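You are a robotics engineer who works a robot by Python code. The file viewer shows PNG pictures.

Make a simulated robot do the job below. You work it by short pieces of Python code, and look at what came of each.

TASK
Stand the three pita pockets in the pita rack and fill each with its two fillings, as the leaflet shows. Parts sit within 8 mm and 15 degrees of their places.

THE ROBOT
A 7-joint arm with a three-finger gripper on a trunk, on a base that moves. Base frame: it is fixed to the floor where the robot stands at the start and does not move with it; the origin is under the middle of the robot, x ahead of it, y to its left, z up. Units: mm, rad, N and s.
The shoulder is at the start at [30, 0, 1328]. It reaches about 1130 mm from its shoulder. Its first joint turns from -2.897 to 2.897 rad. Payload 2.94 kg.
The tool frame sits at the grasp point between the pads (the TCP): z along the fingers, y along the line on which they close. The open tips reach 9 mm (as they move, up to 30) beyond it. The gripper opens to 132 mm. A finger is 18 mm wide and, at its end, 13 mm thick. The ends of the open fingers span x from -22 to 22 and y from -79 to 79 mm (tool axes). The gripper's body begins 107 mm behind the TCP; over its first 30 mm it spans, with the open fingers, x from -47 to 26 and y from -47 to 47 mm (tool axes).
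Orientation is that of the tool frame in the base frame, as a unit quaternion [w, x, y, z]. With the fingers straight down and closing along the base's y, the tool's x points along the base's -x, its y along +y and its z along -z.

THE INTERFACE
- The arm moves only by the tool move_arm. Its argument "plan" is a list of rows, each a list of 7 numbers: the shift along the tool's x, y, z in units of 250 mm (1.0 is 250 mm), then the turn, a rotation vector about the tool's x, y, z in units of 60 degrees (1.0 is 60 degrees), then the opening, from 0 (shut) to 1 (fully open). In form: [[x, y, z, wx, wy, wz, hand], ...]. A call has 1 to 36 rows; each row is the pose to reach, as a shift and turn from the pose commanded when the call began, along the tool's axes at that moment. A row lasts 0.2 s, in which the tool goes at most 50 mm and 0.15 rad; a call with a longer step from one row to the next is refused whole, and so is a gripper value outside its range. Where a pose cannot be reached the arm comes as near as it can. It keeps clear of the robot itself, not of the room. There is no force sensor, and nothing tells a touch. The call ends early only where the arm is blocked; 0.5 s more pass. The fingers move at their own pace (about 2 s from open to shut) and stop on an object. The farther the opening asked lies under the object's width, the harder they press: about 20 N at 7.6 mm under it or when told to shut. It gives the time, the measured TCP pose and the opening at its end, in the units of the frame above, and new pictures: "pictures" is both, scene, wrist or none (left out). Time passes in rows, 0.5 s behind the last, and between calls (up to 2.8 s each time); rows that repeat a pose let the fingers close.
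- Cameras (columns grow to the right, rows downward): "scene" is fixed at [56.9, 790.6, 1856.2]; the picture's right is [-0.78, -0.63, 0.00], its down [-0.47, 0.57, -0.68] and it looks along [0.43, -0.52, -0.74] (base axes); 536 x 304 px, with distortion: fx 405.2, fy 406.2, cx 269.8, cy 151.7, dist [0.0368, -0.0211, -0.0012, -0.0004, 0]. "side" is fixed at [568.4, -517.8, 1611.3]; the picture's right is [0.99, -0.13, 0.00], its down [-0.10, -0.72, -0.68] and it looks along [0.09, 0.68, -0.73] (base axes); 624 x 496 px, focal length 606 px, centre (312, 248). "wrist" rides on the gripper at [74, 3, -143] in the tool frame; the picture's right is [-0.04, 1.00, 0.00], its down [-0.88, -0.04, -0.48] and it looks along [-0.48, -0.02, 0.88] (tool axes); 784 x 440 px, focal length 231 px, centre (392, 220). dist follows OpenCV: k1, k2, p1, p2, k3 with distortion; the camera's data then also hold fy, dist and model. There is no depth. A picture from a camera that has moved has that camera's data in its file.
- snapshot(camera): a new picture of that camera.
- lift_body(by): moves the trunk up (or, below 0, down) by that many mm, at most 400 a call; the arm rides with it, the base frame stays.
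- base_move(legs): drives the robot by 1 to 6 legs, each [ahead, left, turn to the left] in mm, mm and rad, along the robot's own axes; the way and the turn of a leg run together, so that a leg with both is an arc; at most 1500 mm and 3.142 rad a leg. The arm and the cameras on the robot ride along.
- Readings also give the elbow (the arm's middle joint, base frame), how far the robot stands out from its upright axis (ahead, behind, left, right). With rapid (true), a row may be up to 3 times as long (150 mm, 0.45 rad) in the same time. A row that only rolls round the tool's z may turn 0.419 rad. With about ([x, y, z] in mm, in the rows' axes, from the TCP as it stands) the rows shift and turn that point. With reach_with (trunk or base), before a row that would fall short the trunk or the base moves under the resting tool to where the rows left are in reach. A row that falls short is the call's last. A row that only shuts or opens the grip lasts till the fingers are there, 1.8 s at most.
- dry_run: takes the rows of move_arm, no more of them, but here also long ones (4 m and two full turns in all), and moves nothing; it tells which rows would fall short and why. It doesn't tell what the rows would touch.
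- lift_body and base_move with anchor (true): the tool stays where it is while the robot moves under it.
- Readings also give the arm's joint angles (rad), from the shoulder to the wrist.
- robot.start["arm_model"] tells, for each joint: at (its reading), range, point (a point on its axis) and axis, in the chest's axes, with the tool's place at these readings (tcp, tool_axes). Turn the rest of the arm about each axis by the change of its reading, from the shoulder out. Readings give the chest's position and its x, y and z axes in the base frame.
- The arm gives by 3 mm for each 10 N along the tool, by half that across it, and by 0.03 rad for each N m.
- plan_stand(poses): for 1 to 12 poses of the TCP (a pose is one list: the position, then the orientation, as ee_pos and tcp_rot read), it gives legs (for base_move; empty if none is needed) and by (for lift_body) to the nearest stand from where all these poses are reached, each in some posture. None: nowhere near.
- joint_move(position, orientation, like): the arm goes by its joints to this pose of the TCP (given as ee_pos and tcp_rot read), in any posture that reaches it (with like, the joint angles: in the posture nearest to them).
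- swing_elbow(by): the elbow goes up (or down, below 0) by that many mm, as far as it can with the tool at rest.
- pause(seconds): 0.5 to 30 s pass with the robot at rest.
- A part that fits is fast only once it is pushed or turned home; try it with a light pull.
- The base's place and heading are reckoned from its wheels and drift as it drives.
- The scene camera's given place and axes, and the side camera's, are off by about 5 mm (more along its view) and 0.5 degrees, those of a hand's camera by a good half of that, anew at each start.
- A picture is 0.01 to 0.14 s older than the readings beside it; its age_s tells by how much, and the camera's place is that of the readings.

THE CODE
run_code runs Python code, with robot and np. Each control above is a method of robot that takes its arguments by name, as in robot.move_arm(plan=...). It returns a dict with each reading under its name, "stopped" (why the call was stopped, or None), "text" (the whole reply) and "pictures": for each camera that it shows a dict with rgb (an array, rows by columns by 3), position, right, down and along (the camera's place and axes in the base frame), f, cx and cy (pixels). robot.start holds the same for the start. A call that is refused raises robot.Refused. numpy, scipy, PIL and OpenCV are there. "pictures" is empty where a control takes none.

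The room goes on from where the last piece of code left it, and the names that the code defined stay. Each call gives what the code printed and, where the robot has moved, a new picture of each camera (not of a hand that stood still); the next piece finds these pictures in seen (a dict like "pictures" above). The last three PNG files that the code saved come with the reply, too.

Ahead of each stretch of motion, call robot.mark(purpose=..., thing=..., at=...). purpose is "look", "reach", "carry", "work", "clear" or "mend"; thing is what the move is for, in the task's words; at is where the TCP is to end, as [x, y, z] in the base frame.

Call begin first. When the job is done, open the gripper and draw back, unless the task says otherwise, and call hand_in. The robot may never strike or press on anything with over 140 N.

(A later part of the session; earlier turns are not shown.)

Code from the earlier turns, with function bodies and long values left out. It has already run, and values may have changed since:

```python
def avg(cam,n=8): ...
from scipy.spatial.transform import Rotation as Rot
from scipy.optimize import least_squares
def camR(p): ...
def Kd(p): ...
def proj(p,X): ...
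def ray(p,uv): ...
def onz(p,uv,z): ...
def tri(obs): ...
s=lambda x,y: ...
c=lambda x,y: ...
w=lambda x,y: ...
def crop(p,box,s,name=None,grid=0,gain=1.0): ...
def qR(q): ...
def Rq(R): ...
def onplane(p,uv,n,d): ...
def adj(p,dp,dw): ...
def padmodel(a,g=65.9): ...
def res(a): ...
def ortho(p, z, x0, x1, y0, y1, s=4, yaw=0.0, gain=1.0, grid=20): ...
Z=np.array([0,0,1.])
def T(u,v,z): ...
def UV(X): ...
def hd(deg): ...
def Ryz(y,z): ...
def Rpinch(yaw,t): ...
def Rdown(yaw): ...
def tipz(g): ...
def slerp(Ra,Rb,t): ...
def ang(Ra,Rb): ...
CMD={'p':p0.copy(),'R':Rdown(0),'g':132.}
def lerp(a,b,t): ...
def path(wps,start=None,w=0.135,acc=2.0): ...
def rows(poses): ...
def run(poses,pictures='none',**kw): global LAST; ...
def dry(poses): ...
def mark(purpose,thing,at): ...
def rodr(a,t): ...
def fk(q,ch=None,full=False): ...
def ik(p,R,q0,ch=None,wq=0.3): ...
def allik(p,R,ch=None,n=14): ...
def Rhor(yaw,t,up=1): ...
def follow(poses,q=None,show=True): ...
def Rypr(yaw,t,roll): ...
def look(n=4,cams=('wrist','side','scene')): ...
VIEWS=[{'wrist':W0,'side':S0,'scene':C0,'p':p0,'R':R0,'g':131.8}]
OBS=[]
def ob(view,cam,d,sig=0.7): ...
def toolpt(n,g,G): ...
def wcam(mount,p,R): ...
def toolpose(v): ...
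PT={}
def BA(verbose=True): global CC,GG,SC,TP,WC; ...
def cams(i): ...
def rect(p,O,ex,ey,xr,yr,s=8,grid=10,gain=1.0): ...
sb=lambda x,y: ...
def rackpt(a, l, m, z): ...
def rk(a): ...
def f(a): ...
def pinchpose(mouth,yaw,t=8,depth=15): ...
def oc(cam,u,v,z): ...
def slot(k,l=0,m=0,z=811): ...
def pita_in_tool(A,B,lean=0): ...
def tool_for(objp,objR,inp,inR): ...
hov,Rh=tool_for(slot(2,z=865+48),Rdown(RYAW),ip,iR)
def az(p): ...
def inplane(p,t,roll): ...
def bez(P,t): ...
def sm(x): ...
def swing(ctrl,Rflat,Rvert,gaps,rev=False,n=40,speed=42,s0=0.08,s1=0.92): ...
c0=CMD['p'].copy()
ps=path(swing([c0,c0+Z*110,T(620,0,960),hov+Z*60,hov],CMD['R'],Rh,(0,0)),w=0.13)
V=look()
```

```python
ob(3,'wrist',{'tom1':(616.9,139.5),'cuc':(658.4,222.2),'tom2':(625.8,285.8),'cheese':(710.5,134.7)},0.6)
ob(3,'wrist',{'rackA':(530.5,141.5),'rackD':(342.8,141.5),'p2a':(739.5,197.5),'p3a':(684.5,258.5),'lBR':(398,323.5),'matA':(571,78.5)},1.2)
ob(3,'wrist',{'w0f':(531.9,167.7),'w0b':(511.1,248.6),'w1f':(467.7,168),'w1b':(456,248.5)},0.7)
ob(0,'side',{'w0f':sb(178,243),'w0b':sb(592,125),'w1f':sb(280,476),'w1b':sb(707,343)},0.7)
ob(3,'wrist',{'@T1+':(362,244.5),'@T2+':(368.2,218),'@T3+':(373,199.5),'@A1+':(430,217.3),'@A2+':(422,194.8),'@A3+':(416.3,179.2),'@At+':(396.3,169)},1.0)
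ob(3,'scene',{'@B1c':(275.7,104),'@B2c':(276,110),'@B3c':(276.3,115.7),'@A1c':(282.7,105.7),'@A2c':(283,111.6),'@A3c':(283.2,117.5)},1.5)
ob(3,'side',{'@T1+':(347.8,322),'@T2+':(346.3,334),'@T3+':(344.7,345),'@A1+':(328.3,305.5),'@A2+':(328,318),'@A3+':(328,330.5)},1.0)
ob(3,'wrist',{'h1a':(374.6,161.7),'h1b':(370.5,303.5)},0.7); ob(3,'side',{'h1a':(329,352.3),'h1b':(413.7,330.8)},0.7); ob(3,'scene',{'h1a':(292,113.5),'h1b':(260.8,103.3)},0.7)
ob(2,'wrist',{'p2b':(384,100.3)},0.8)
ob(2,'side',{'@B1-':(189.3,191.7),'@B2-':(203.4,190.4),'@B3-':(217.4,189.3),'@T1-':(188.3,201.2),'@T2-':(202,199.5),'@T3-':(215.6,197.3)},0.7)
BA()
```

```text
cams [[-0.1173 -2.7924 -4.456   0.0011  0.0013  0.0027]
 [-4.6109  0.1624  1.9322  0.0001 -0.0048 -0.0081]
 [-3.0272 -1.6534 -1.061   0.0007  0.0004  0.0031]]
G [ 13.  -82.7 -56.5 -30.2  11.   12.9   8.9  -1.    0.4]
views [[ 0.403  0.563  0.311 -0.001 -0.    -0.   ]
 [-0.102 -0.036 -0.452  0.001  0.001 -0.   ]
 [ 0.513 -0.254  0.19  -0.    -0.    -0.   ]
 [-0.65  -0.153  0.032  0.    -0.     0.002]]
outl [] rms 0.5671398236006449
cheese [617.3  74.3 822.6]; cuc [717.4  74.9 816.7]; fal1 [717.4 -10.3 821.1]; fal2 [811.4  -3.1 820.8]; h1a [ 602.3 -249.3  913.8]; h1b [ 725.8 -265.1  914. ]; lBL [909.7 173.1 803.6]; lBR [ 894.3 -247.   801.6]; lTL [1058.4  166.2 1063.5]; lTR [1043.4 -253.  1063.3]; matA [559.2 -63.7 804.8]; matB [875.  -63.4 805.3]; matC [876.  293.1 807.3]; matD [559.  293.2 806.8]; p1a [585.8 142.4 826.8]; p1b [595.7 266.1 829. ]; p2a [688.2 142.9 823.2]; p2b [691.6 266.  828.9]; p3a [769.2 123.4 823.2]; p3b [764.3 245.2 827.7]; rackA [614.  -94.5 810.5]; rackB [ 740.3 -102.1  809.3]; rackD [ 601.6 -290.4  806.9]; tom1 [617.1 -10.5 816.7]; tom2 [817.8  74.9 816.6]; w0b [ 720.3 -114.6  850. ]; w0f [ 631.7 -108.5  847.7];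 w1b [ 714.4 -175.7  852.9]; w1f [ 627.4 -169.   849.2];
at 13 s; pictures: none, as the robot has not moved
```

```python
w3,s3,c3=cams(3)
wb=lambda x,y:np.array([330+x/7,130+y/7])
def rk2(a):
    bl,bw,pitch,wl,tw,tt,zt,zb,zs=a[3:12]
    P=lambda l,m,z: rackpt(a,l,m,z); M=[(1.5-k)*pitch for k in range(4)]
    S=[(P(-bl,bw,zb),sb(75,335)),(P(bl,bw,zb),sb(645,168)),(P(bl,-bw,zb),sb(1070,940)),(P(-bl,-bw,zb),sb(425,1165))]
    for k,(l,r_) in enumerate([((178,243),(592,125)),((280,476),(707,343)),((395,730),(835,585)),((522,1003),(985,853))]): S+=[(P(-wl,M[k]-tt,zt),sb(*l)),(P(wl,M[k]-tt,zt),sb(*r_))]
    for k,l in enumerate([(190,272),(297,510),(410,768),(530,1040)]): S+=[(P(-wl,M[k]-tw,zs),sb(*l))]
    S+=[(P(-wl,M[3]-tw,zb),sb(528,1118)),(P(wl,M[3]-tw,zb),sb(985,975))]
    W=[(P(-bl,bw,zb),wb(1410,78)),(P(-bl,-bw,zb),wb(85,72)),(P(-wl,M[0]-tt,zt),wb(1413,264)),(P(wl,M[0]-tt,zt),wb(1268,830)),(P(-wl,M[1]-tt,zt),wb(964,266)),(P(wl,M[1]-tt,zt),wb(882,830)),
       (P(-wl,M[0]+tt,zt),wb(1508,262)),(P(-wl,M[1]+tt,zt),wb(1055,264)),(P(-wl,M[3]+tt,zt),wb(158,270)),(P(-wl,M[3]-tt,zt),wb(75,270)),
       (P(-wl,M[0]-tw,zs),wb(1372,255)),(P(-wl,M[1]-tw,zs),wb(932,258)),(P(-wl,M[3]-tw,zs),wb(46,260)),(P(-wl,M[2]+tw,zs),wb(628,262)),
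       (P(-wl,M[3]-tw,zb),wb(85,212)),(P(-wl,M[0]+tw,zb),wb(1380,208)),(P(-wl,M[1]+tw,zb),wb(1000,210))]
    return S,W
def f(a):
    S,W=rk2(a); return np.r_[(proj(SC,[x for x,_ in S])-[y for _,y in S]).ravel(),(proj(w3,[x for x,_ in W])-[y for _,y in W]).ravel()]
r=least_squares(f,[670,-197,13,64,97,60,45,10,6,849,810,844]); RK=r.x; RYAW=RK[2]
print(dict(zip('u v yaw bl bw pitch wl tw tt zt zb zs'.split(),RK.round(1).tolist())),np.std(r.fun)); print(r.fun.round(1))
def LM(X):
    d=np.array(X)-T(RK[0],RK[1],0); return np.stack([d@hd(RYAW),d@hd(RYAW+90),d[...,2]],-1)
print(LM(PT['h1a']),LM(PT['h1b']),LM(TP[3][0]),TP[3][0]-CMD['p'],Rot.from_matrix(TP[3][1]@CMD['R'].T).as_rotvec())
```

```text
{'u': 671.1, 'v': -195.3, 'yaw': 12.7, 'bl': 64.0, 'bw': 98.7, 'pitch': 60.1, 'wl': 44.6, 'tw': 9.7, 'tt': 5.8, 'zt': 848.1, 'zb': 810.5, 'zs': 843.1} 0.5897648780107272
[-0.8 -0.9 -0.4 -0.8 -0.4 -0.1 -0.  -1.   0.2 -0.3  0.2 -0.5  0.8 -0.3  1.   0.2  0.9 -0.3  1.4  0.2  0.8  0.2  0.5 -0.3 -0.4 -0.1 -0.5 -0.6 -0.1 -1.   0.7 -0.3 -0.1  1.3 -1.2  0.2  0.2 -0.7  0.4
  0.5  0.4  0.3 -0.7 -0.7  0.3  0.1  0.3 -0.6 -0.7  0.5 -0.3  0.4 -0.4 -0.3 -0.9 -0.3 -0.7  0.2 -0.8 -0.1  0.2 -0.2  0.2 -0.6  1.1 -0.7  0.7 -0.5 -0.6 -0.7]
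[-65.26054652 -58.21965241 913.84409554] [ 59.04789823 -66.1315099  914.03329561] [-32.04097878 -44.6196126  917.34355367] [-2.22653051  0.24057479  3.1106547 ] [0.00068086 0.00111067 0.00539043]
at 13 s; pictures: none, as the robot has not moved
```

```python
def resync(p,R):
    CMD['p']=np.array(p,float).copy(); CMD['R']=R.copy()
resync(*TP[3])
tp,tR=TP[3]
ip,iR=pita_in_tool(tR.T@(PT['h1b']-tp),tR.T@(PT['h1a']-tp))
pl,Rl=tool_for(slot(2,z=873.5),Rdown(RYAW),ip,iR); print(ip,LM(pl),np.degrees(ang(Rl,tR)))
mark('carry','first pita pocket',pl)
r=run(path([(pl+Z*32,Rl,0,10,5),(pl,Rl,0,12)]))
V=look()
crop(V['wrist'],(300,120,520,330),6,'a.png',20,1.4)
crop(V['side'],(290,290,440,430),8,'b.png',10,1.4)
```

```text
[-28.20003833 -18.84344534   2.58877103] [-29.98614751 -44.32049529 876.96459507] 3.6432385962055647
6 rows t 14.2 uvz [ 640.4 -237.5  877.5] err [1.9 0.7 0.5] [-0.002 -0.005 -0.01 ] gap 4.4 q [0.07, 0.768, 0.696, 1.066, -0.014, 0.63, -0.379] stop None
at 14 s; pictures: scene, wrist, side, a.png, b.png
```

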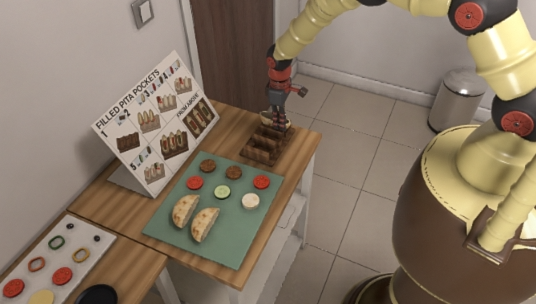

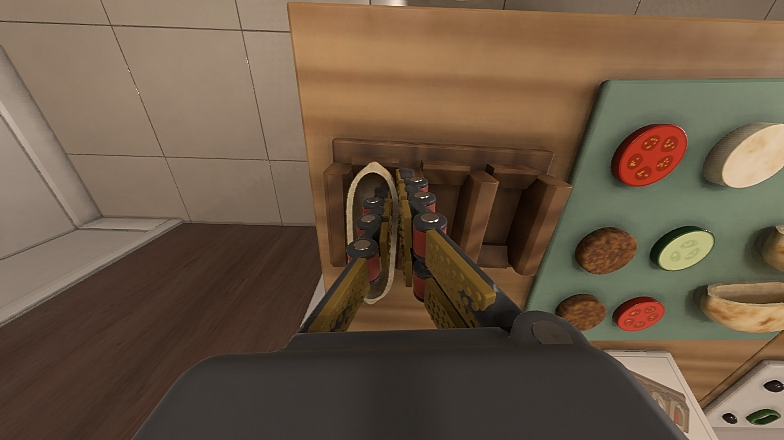

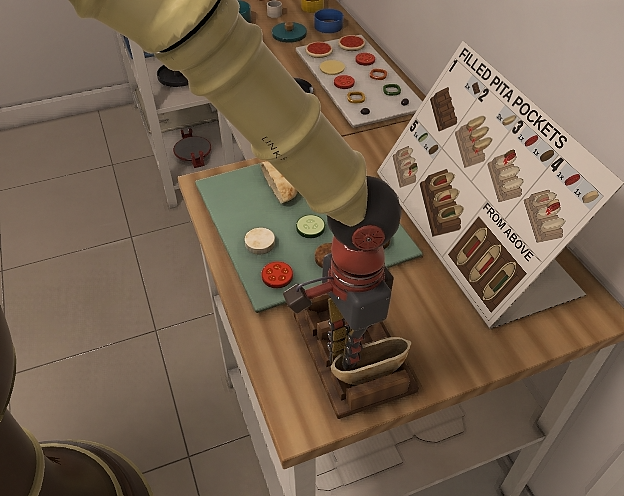

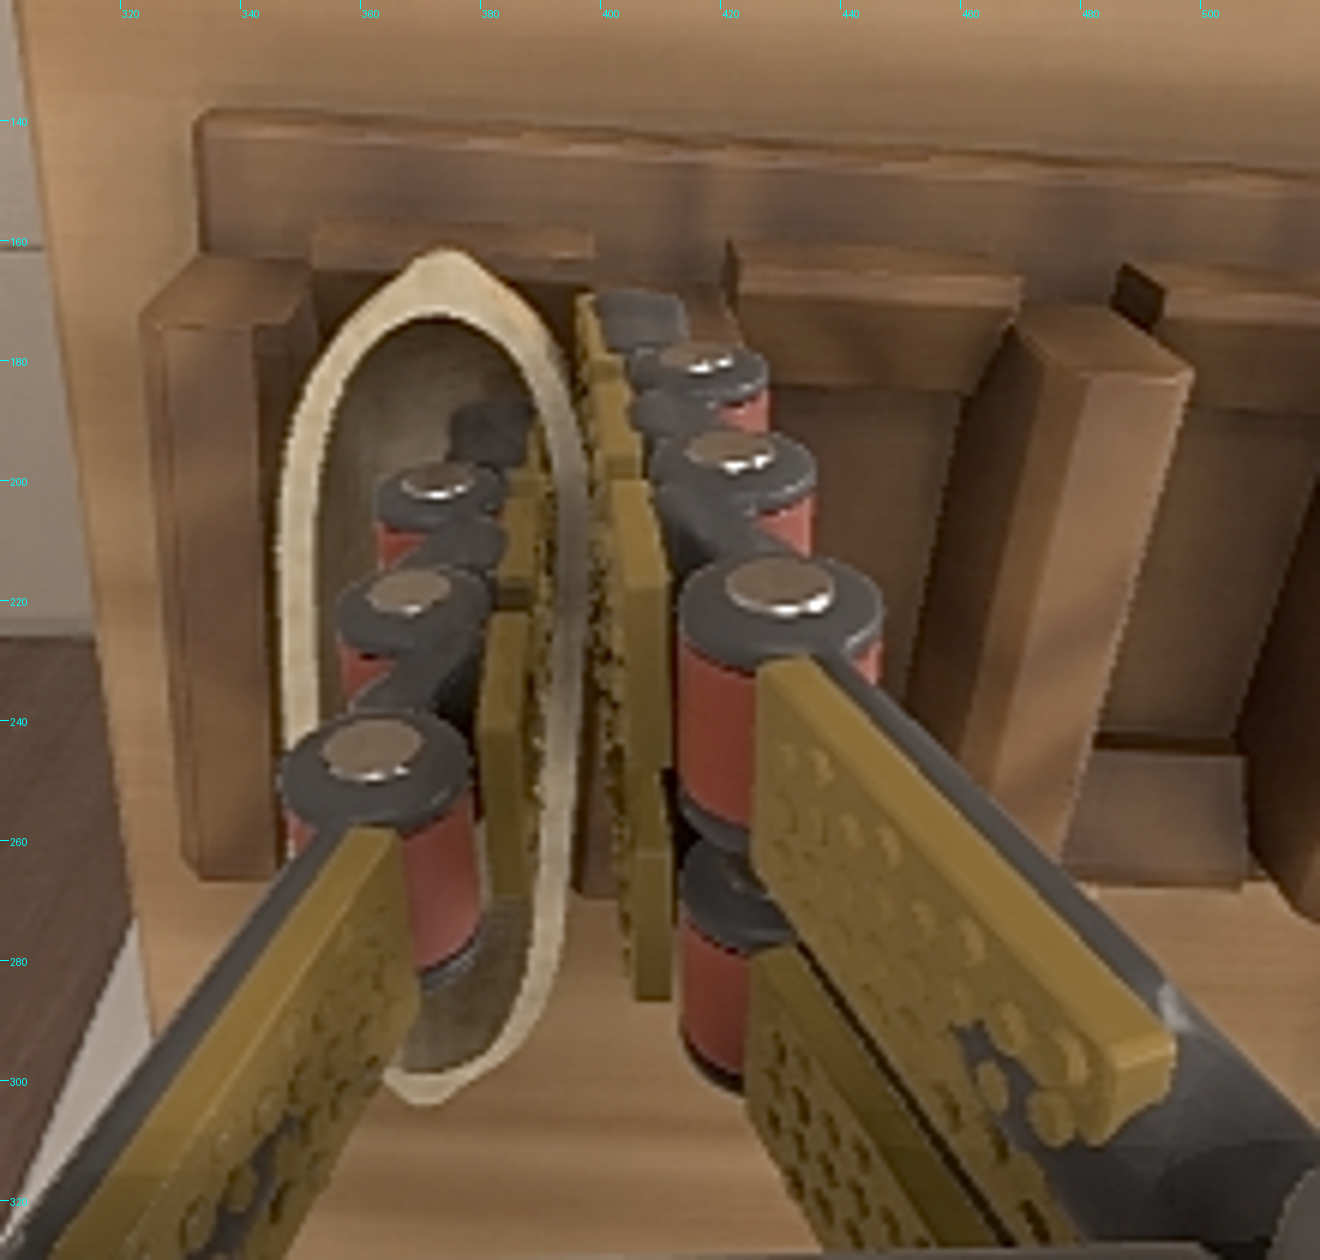

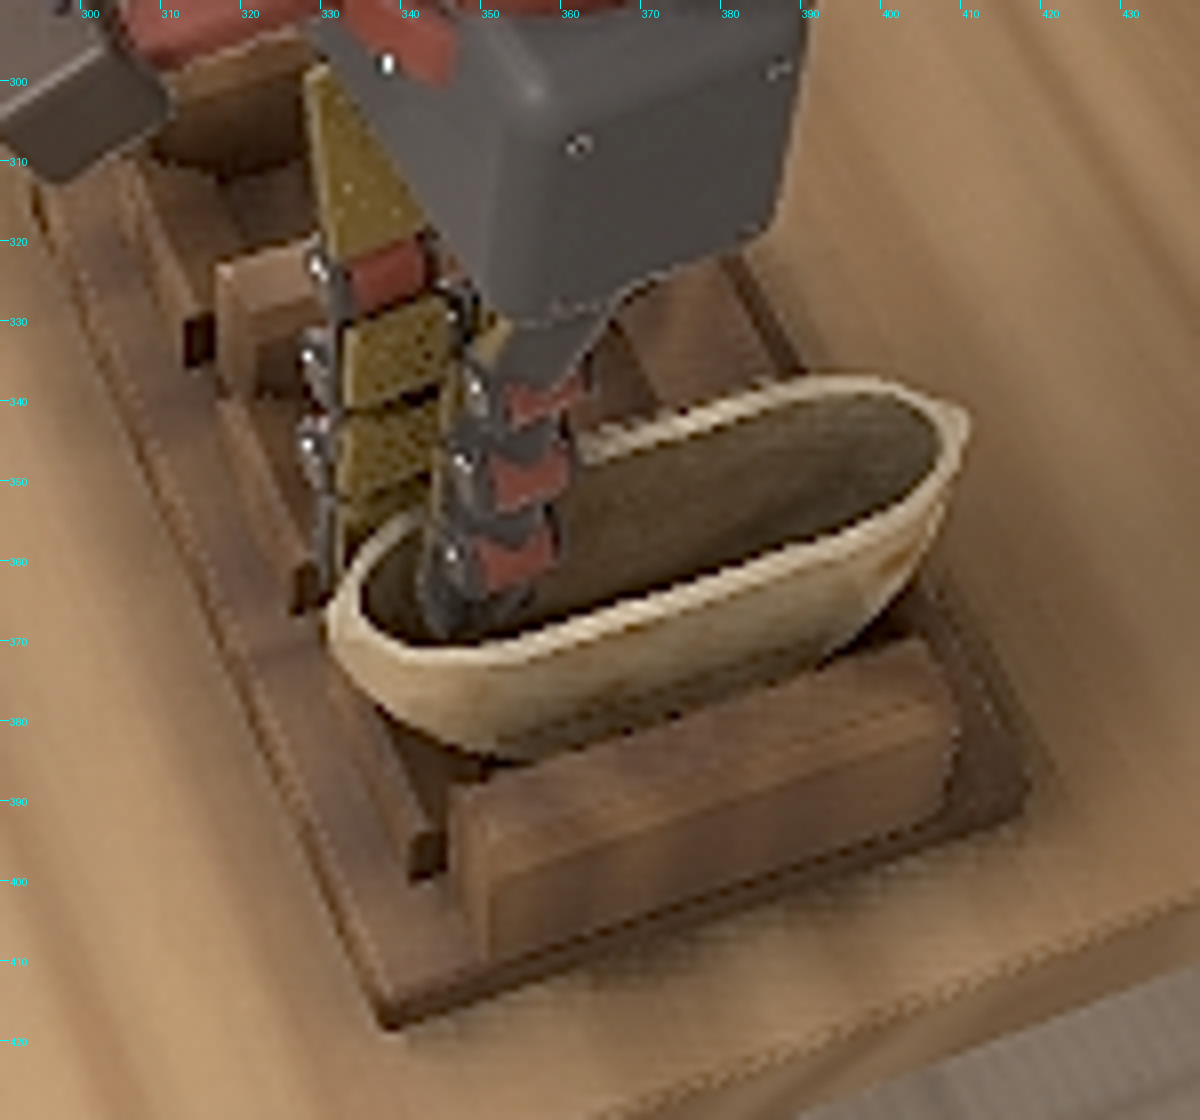

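```python
m2=(PT['p2a']+PT['p2b'])/2
g2,R2=pinchpose(m2,14.7); pre2=g2-R2[:,2]*45
c0=CMD['p'].copy(); Rc=CMD['R'].copy(); up=c0+Z*20
back=path([(up,Rc,14,20,0)]+swing([pre2,pre2+Z*80-hd(15)*25,T(630,0,950),up+Z*60,up],R2,Rc,(18,14),rev=True),w=0.135)
follow(back); d=dry(back)
if 'every row' in d['text']:
    mark('clear','first pita pocket',up)
    run([(c0,Rc,14)])
    mark('reach','second pita pocket',pre2)
    run(back)
    V=look()
    crop(V['wrist'],(310,70,480,290),6,'a.png',20,1.2)
    crop(V['side'],(290,290,440,430),8,'b.png',10,1.4)
```

```text
tip [ 638. -238.  856.] wrist [ 687.  -47. 1150.] [ 0.07  0.78  0.69  1.05 -0.01  0.65 -0.39] 0.0
tip [ 638. -238.  869.] wrist [ 687.  -47. 1164.] [ 0.07  0.75  0.69  1.07 -0.01  0.66 -0.39] 0.0
tip [ 637. -211.  896.] wrist [ 677.  -22. 1192.] [ 0.04  0.68  0.7   1.13 -0.01  0.66 -0.38] 0.0
tip [ 638. -178.  905.] wrist [ 639.    9. 1200.] [-0.01  0.57  0.77  1.23 -0.01  0.5  -0.26] 0.0
tip [ 639. -149.  909.] wrist [ 603.   33. 1201.] [-0.06  0.48  0.83  1.31 -0.    0.34 -0.15] 0.0
tip [ 641. -123.  912.] wrist [ 569.   54. 1197.] [-0.1   0.41  0.89  1.37  0.    0.19 -0.02] 0.0
tip [642. -97. 914.] wrist [ 537.   72. 1190.] [-0.14  0.36  0.94  1.42 -0.    0.04  0.11] 0.0
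tip [643. -72. 915.] wrist [ 507.   88. 1180.] [-0.18  0.32  0.99  1.46  0.   -0.1   0.23] 0.0
tip [645. -49. 916.] wrist [ 480.  101. 1168.] [-0.22  0.29  1.04  1.49  0.   -0.24  0.36] 0.0
tip [646. -25. 917.] wrist [ 455.  112. 1153.] [-0.26  0.28  1.09  1.51  0.   -0.38  0.48] 0.0
tip [647.  -3. 917.] wrist [ 431.  122. 1137.] [-0.29  0.28  1.14  1.51  0.   -0.52  0.61] 0.0
tip [648.  20. 917.] wrist [ 411.  132. 1119.] [-0.33  0.28  1.19  1.5   0.01 -0.65  0.72] 0.0
tip [648.  41. 916.] wrist [ 392.  143. 1099.] [-0.37  0.3   1.23  1.48  0.03 -0.77  0.83] 0.0
tip [649.  61. 915.] wrist [ 374.  156. 1080.] [-0.42  0.33  1.27  1.45  0.08 -0.88  0.94] 0.0
tip [649.  81. 914.] wrist [ 358.  172. 1059.] [-0.48  0.36  1.3   1.4   0.14 -0.99  1.04] 0.0
tip [650. 101. 911.] wrist [ 342.  191. 1037.] [-0.55  0.41  1.33  1.35  0.22 -1.08  1.14] 0.0
tip [651. 121. 908.] wrist [ 327.  213. 1015.] [-0.62  0.47  1.35  1.28  0.31 -1.17  1.24] 0.0
tip [651. 141. 904.] wrist [314. 237. 990.] [-0.69  0.54  1.37  1.2   0.41 -1.24  1.34] 0.0
tip [652. 163. 897.] wrist [302. 263. 962.] [-0.77  0.63  1.37  1.11  0.5  -1.31  1.44] 0.0
tip [655. 188. 883.] wrist [293. 290. 926.] [-0.83  0.75  1.35  0.98  0.58 -1.38  1.53] 0.0
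tip [661. 204. 859.] wrist [293. 307. 900.] [-0.86  0.86  1.31  0.9   0.61 -1.37  1.53] 0.0
tip [664. 205. 849.] wrist [296. 309. 890.] [-0.86  0.89  1.3   0.88  0.61 -1.37  1.53] 0.0
every row is in reach
1 rows t 15.5 uvz [ 640.4 -237.4  878. ] err [1.9 0.8 1. ] [ 0.    -0.005 -0.008] gap 13.6 q [0.072, 0.771, 0.695, 1.063, -0.01, 0.632, -0.386] stop None
22 rows t 20.3 uvz [641.5 205.4 849.5] err [ 5.7  1.1 -3.7] [-0.001 -0.006 -0.006] gap 17.6 q [-0.855, 0.904, 1.286, 0.871, 0.613, -1.375, 1.525] stop None
at 20 s; pictures: scene, wrist, side, a.png, b.png
```

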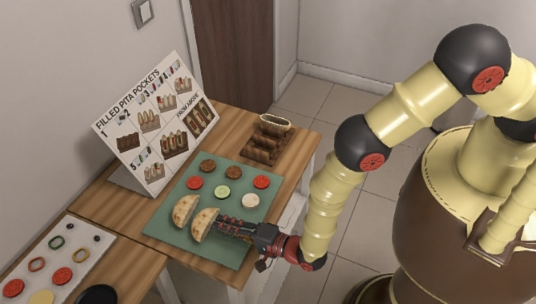

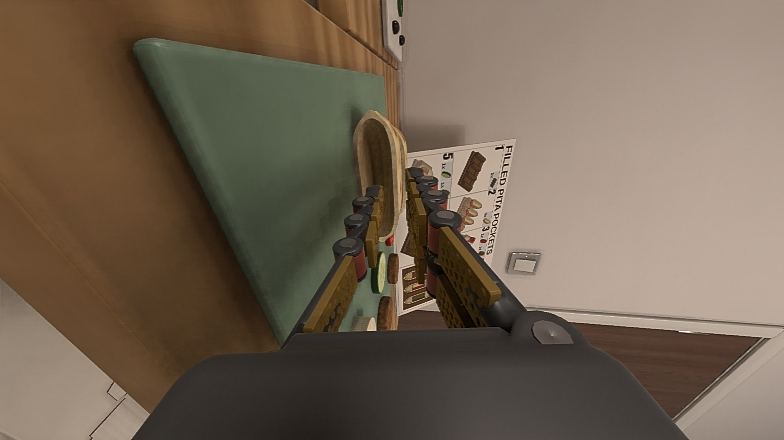

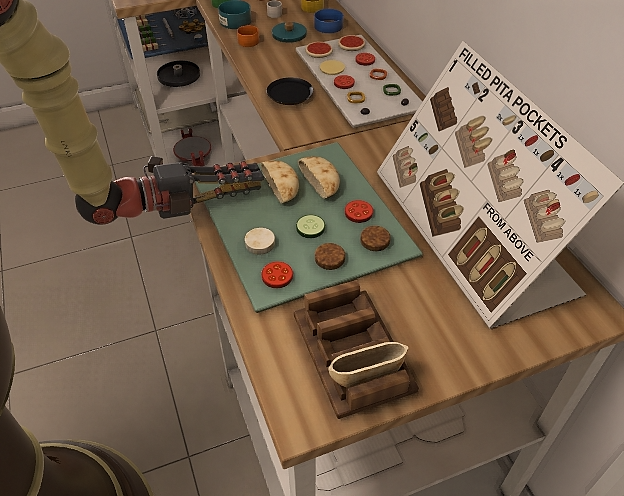

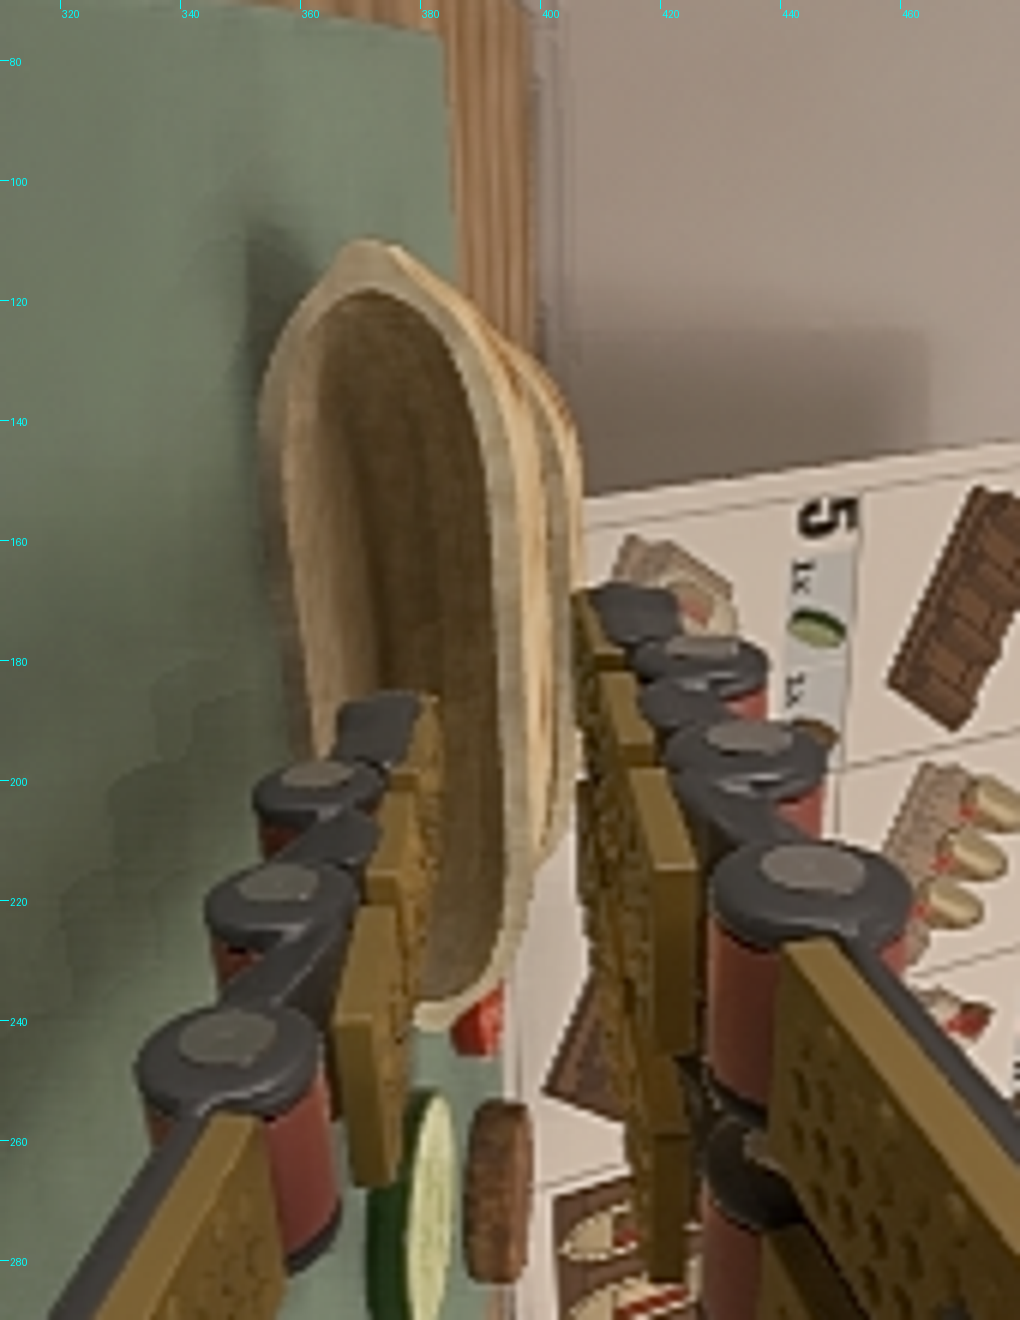

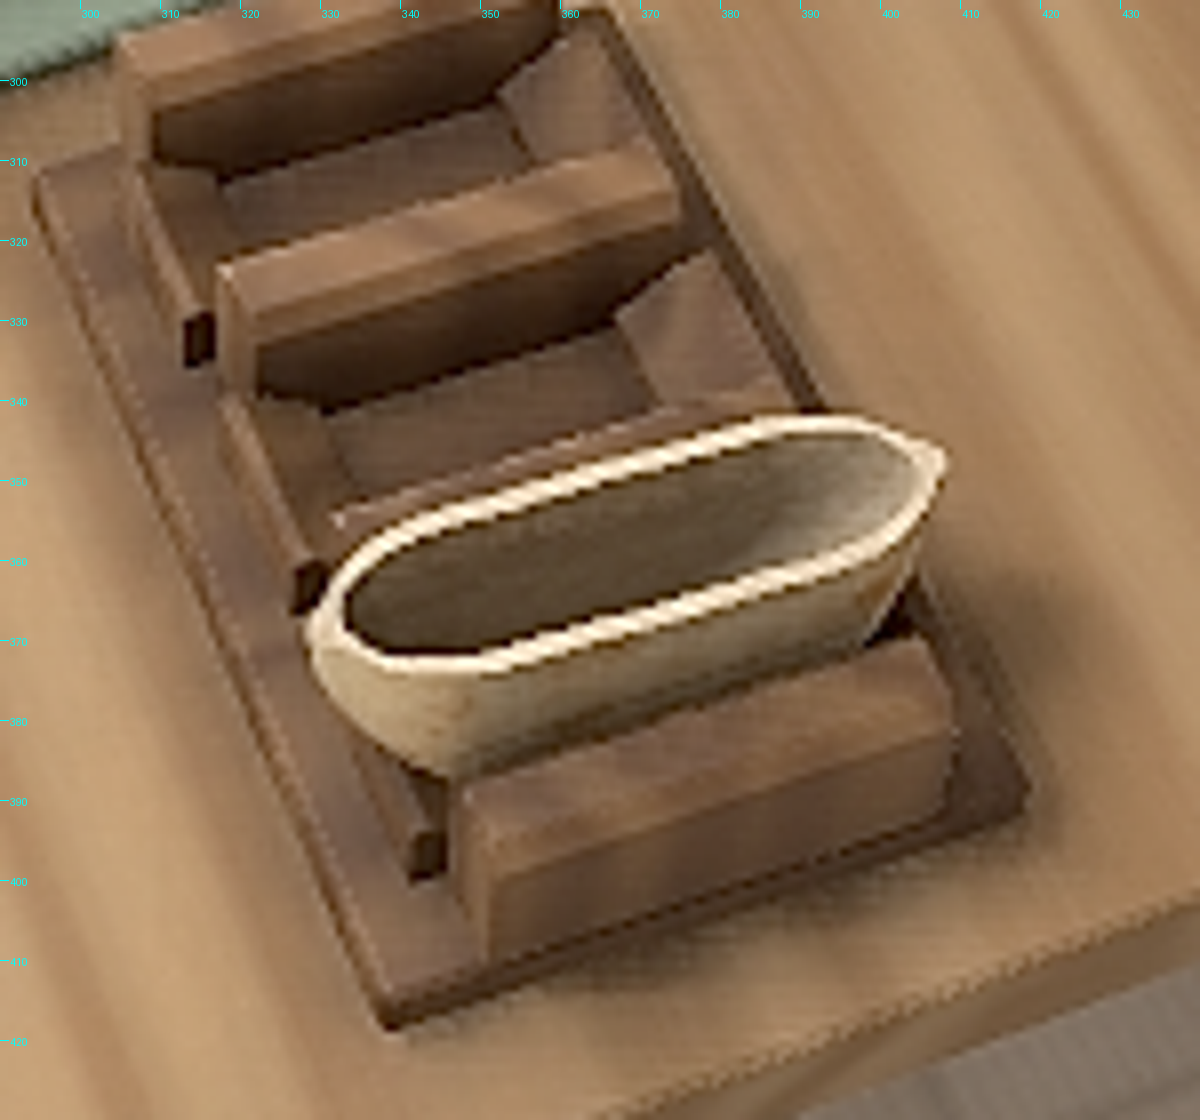

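```python
n=len(VIEWS)-1; print(n)
ob(n,'wrist',{'p2b':(372,110),'p2a':(382.5,241.8),'lTL':(516.5,139.3),'matD':(146,44),'matC':(383.5,76),'cuc':(381.7,273)},0.9)
ob(n,'side',{'s3a':(328.2,369.3),'s3b':(408,347.5)},0.7)
crop(V['scene'],(240,100,310,150),16,'b.png',10,1.2)
crop(V['side'],(170,145,350,225),8,'c.png',10,1.3)
OBS[:]=[o for o in OBS if o[2][:2]!='s3']
BA()
w5,s5,c5=cams(n)
O=(PT['p2a']+PT['p2b'])/2; ex=PT['p2a']-PT['p2b']; ex[2]=0; ex/=np.linalg.norm(ex); print('\n',UV(O),np.degrees(np.arctan2(ex[1],ex[0]))+90)
O[2]=800
rect(w5,O,ex,Z,(-75,75),(0,60),10,10,1.2).save('a.png')
print(TP[n][0]-CMD['p'],Rot.from_matrix(TP[n][1]@CMD['R'].T).as_rotvec())
```

```text
5
cams [[-0.3278 -2.9344 -4.6182  0.0015  0.0005  0.0031]
 [-4.9137 -0.051   1.6761 -0.     -0.0054 -0.0083]
 [-2.951  -1.6797 -1.2054  0.0006 -0.0003  0.0032]]
G [ 13.1 -82.8 -56.7 -30.4  11.   12.9   8.9  -1.3   0.4]
views [[ 0.383  0.634  0.335 -0.001 -0.    -0.   ]
 [ 0.075 -0.138 -0.34   0.001  0.001  0.   ]
 [ 0.633 -0.102  0.164 -0.     0.    -0.   ]
 [-0.613 -0.217  0.226  0.001  0.     0.002]
 [-0.281 -0.035 -0.285  0.001  0.001 -0.001]]
outl [(5, 'wrist', 'p2a', [-2.6, 1.1])] rms 0.5936162285240681
cheese [617.3  74.1 823.3]; cuc [717.4  74.6 817.5]; fal1 [717.4 -10.5 821.7]; fal2 [811.4  -3.3 821.5]; h1a [ 602.3 -249.3  914.3]; h1b [ 725.8 -265.1  914.6]; lBL [909.6 173.  804.4]; lBR [ 894.3 -247.   802.4]; lTL [1058.1  165.8 1064.2]; lTR [1043.1 -253.  1064.1]; matA [559.3 -63.8 805.3]; matB [875.  -63.5 806.1]; matC [875.9 292.8 808.1]; matD [558.6 292.8 806.9]; p1a [585.8 142.2 827.1]; p1b [595.6 265.9 829.2]; p2a [689.4 142.6 825.4]; p2b [691.4 266.  828.8]; p3a [769.2 123.2 824.1]; p3b [764.2 245.  828.4]; rackA [614.2 -94.6 811.1]; rackB [ 740.3 -102.2  809.9]; rackD [ 601.7 -290.4  807.4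]; tom1 [617.2 -10.6 817.3]; tom2 [817.7  74.8 817.5]; w0b [ 720.3 -114.7  850.6]; w0f [ 632.  -108.1  847.5]; w1b [ 714.5 -175.8  853.5]; w1f [ 627.6 -169.   849.5]; 
 [690.3967878  204.32594391 827.0928483 ] 15.342197830481709
[ 5.2711508   1.81329191 -3.15374653] [-0.00065096 -0.0047305  -0.00648145]
at 20 s; pictures: b.png, c.png, a.png
```

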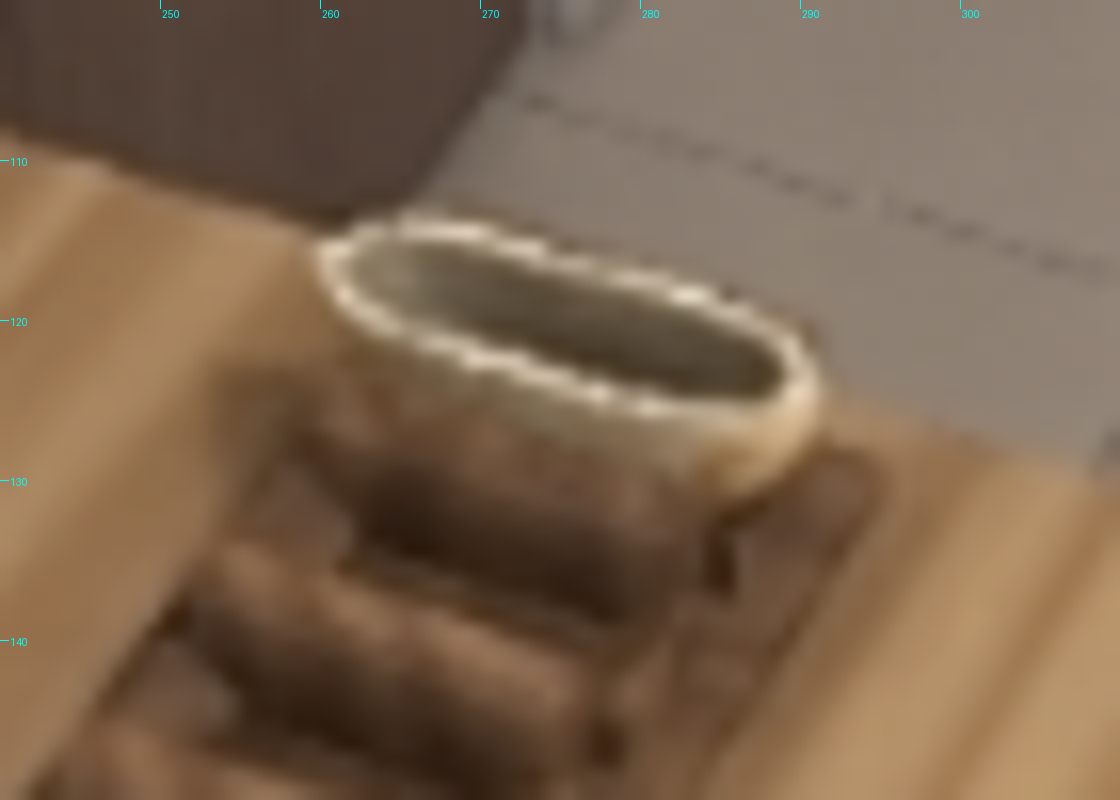

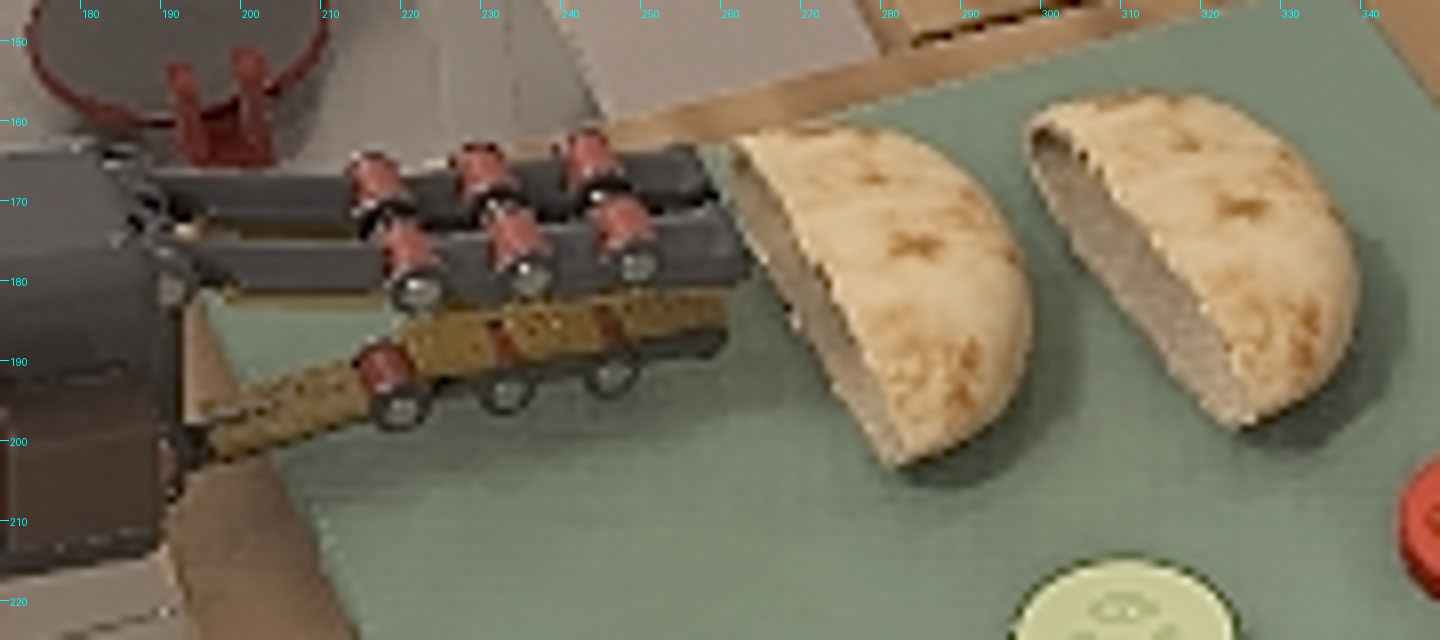

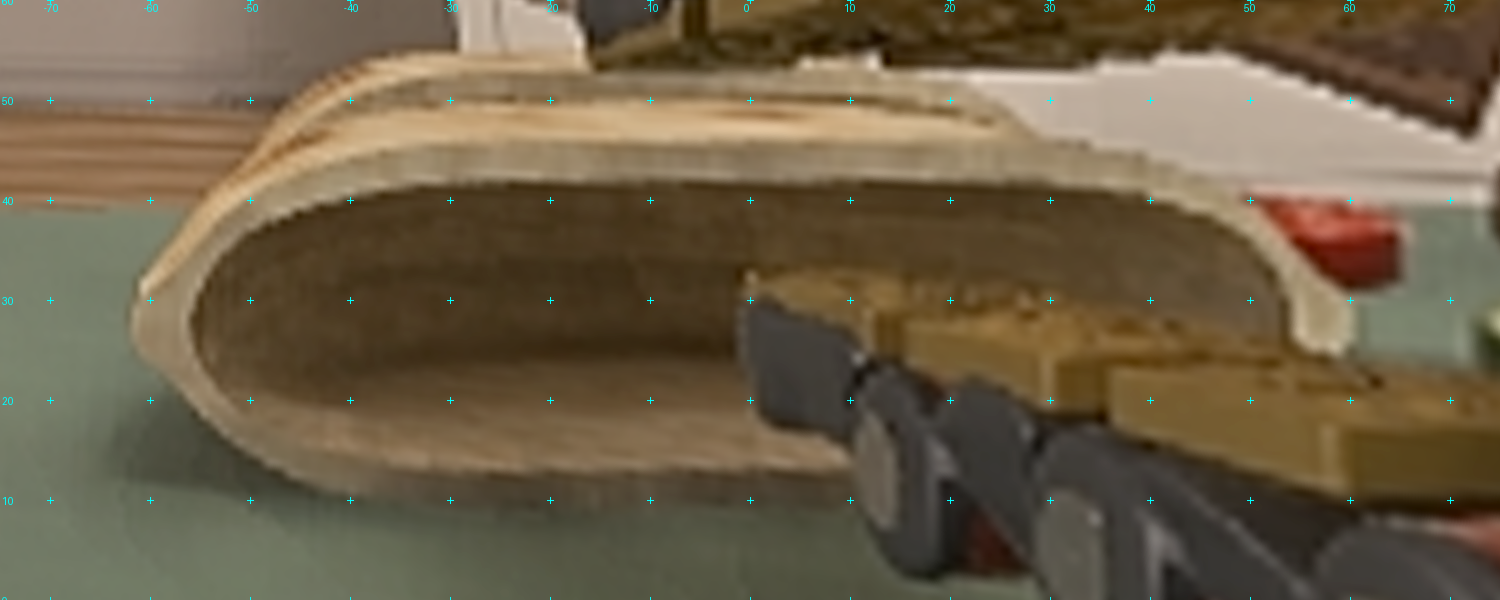

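```python
for a,b in (((328.2,369.3),(291.3,124.8)),((408,347.5),(259.8,115.8))):
    X,e=tri([(SC,np.array(a)),(CC,np.array(b))]); print(LM(X).round(1),e)
resync(*TP[n])
m2=(PT['p2a']+PT['p2b'])/2+hd(105)*1
g2,R2=pinchpose(m2,15,t=7); g2[2]-=0.5
mark('reach','second pita pocket',g2)
run(path([(g2,R2,17,14)]))
V=look()
crop(V['wrist'],(310,70,480,290),6,'a.png',20,1.2)
crop(V['side'],(170,145,350,225),8,'c.png',10,1.3)
```

```text
[-64.4 -56.8 868. ] [array([-0.3,  0.2]), array([-0.1, -0.1])]
[ 61.  -57.9 860.2] [array([ 0., -0.]), array([0., 0.])]
5 rows t 21.8 uvz [680.1 204.3 847.3] err [-0.4 -1.4  1.2] [ 0.002  0.001 -0.001] gap 17.6 q [-0.803, 0.967, 1.229, 0.808, 0.555, -1.332, 1.501] stop None
at 22 s; pictures: scene, wrist, side, a.png, c.png
```

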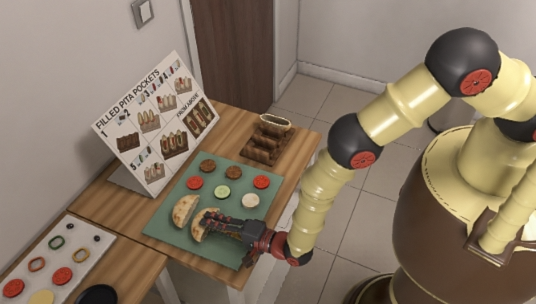

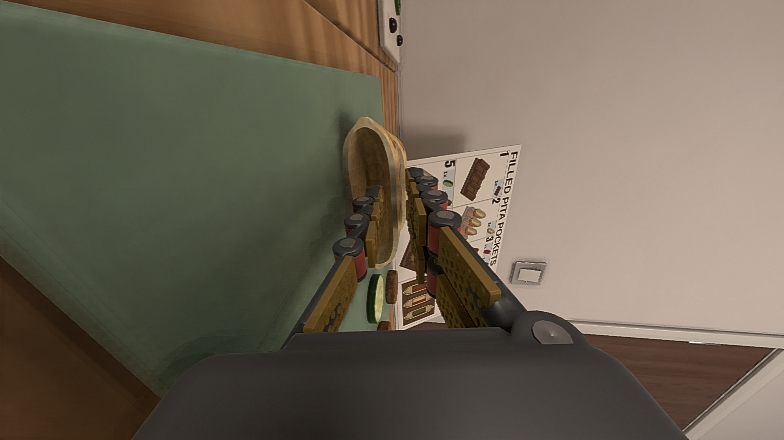

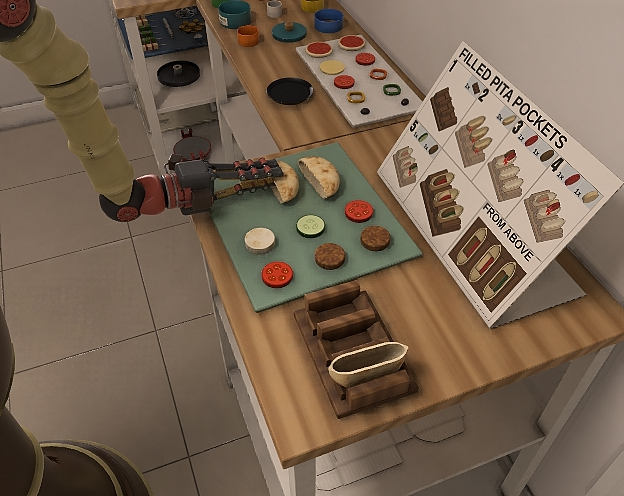

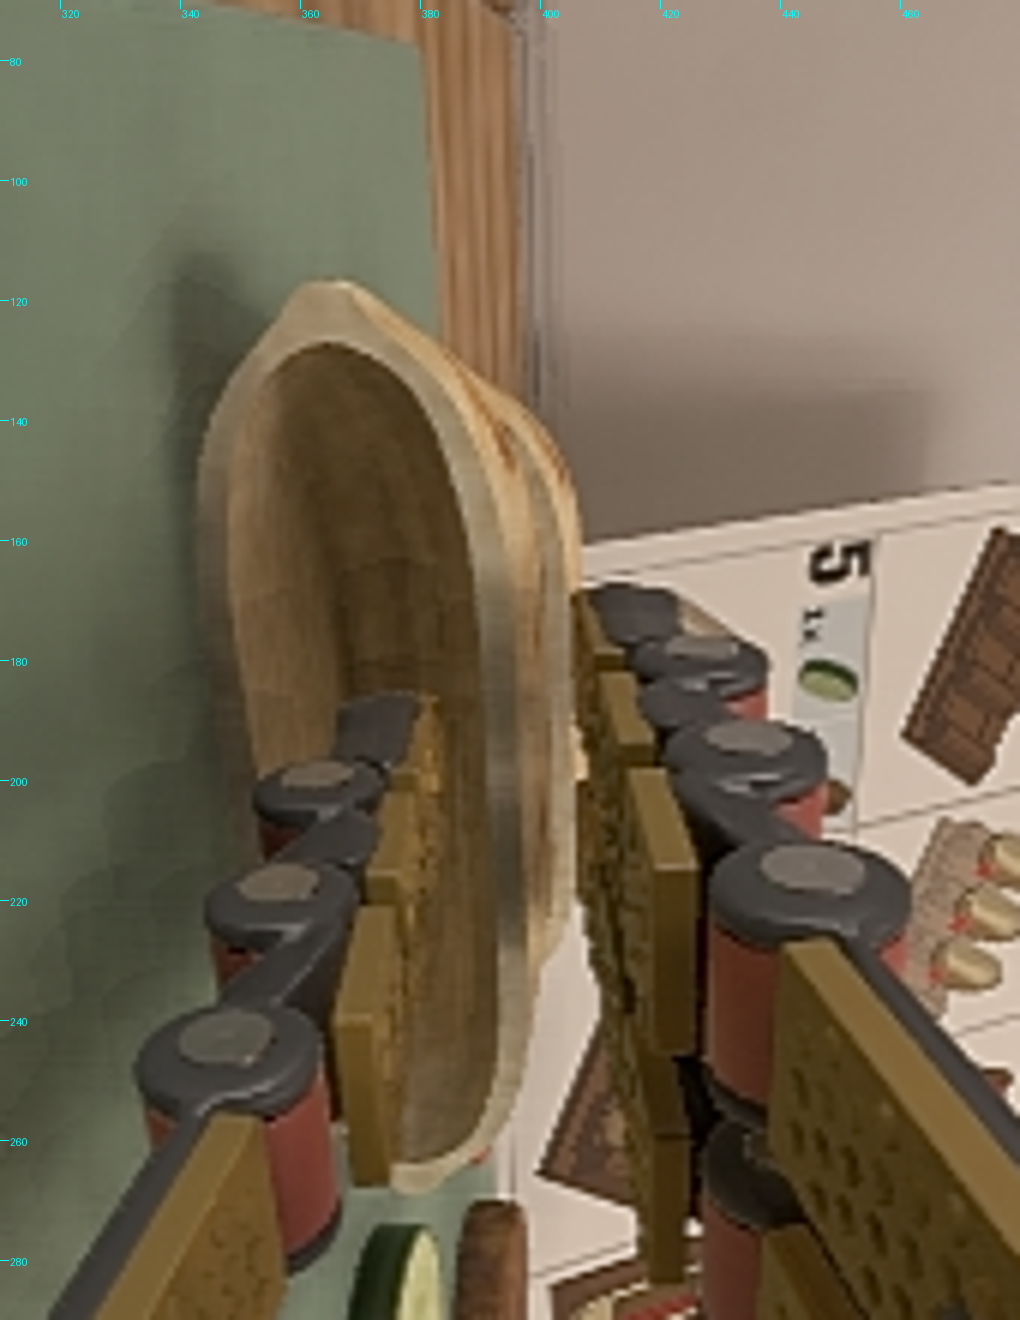

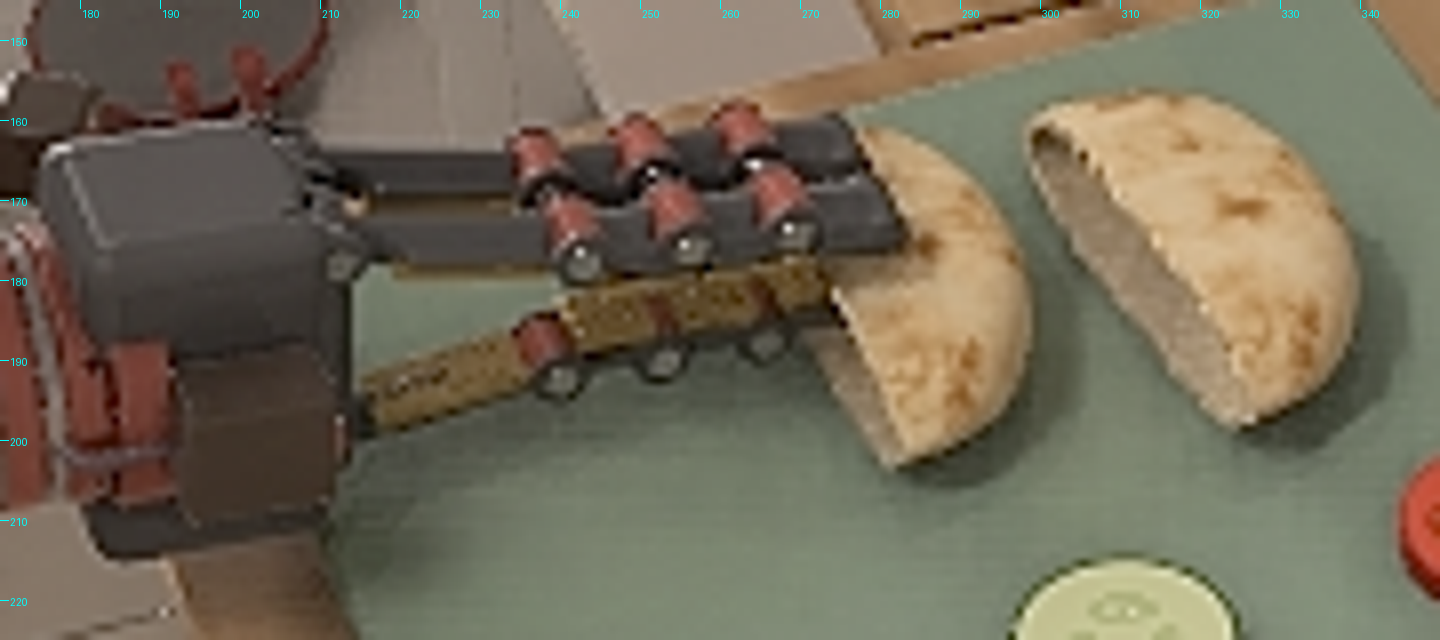

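```python
c0=CMD['p'].copy(); Rc=CMD['R'].copy()
run([(c0,Rc,11),(c0,Rc,6.5),(c0,Rc,2.5)])
V=look()
crop(V['wrist'],(310,70,480,320),6,'a.png',20,1.2)
crop(V['side'],(170,145,350,225),8,'c.png',10,1.3)
```

```text
3 rows t 24.2 uvz [682.1 205.1 849.5] err [ 1.3 -0.1  3.4] [ 0.001 -0.005 -0.001] gap 4.5 q [-0.805, 0.967, 1.227, 0.805, 0.557, -1.337, 1.497] stop None
at 24 s; pictures: scene, wrist, side, a.png, c.png
```

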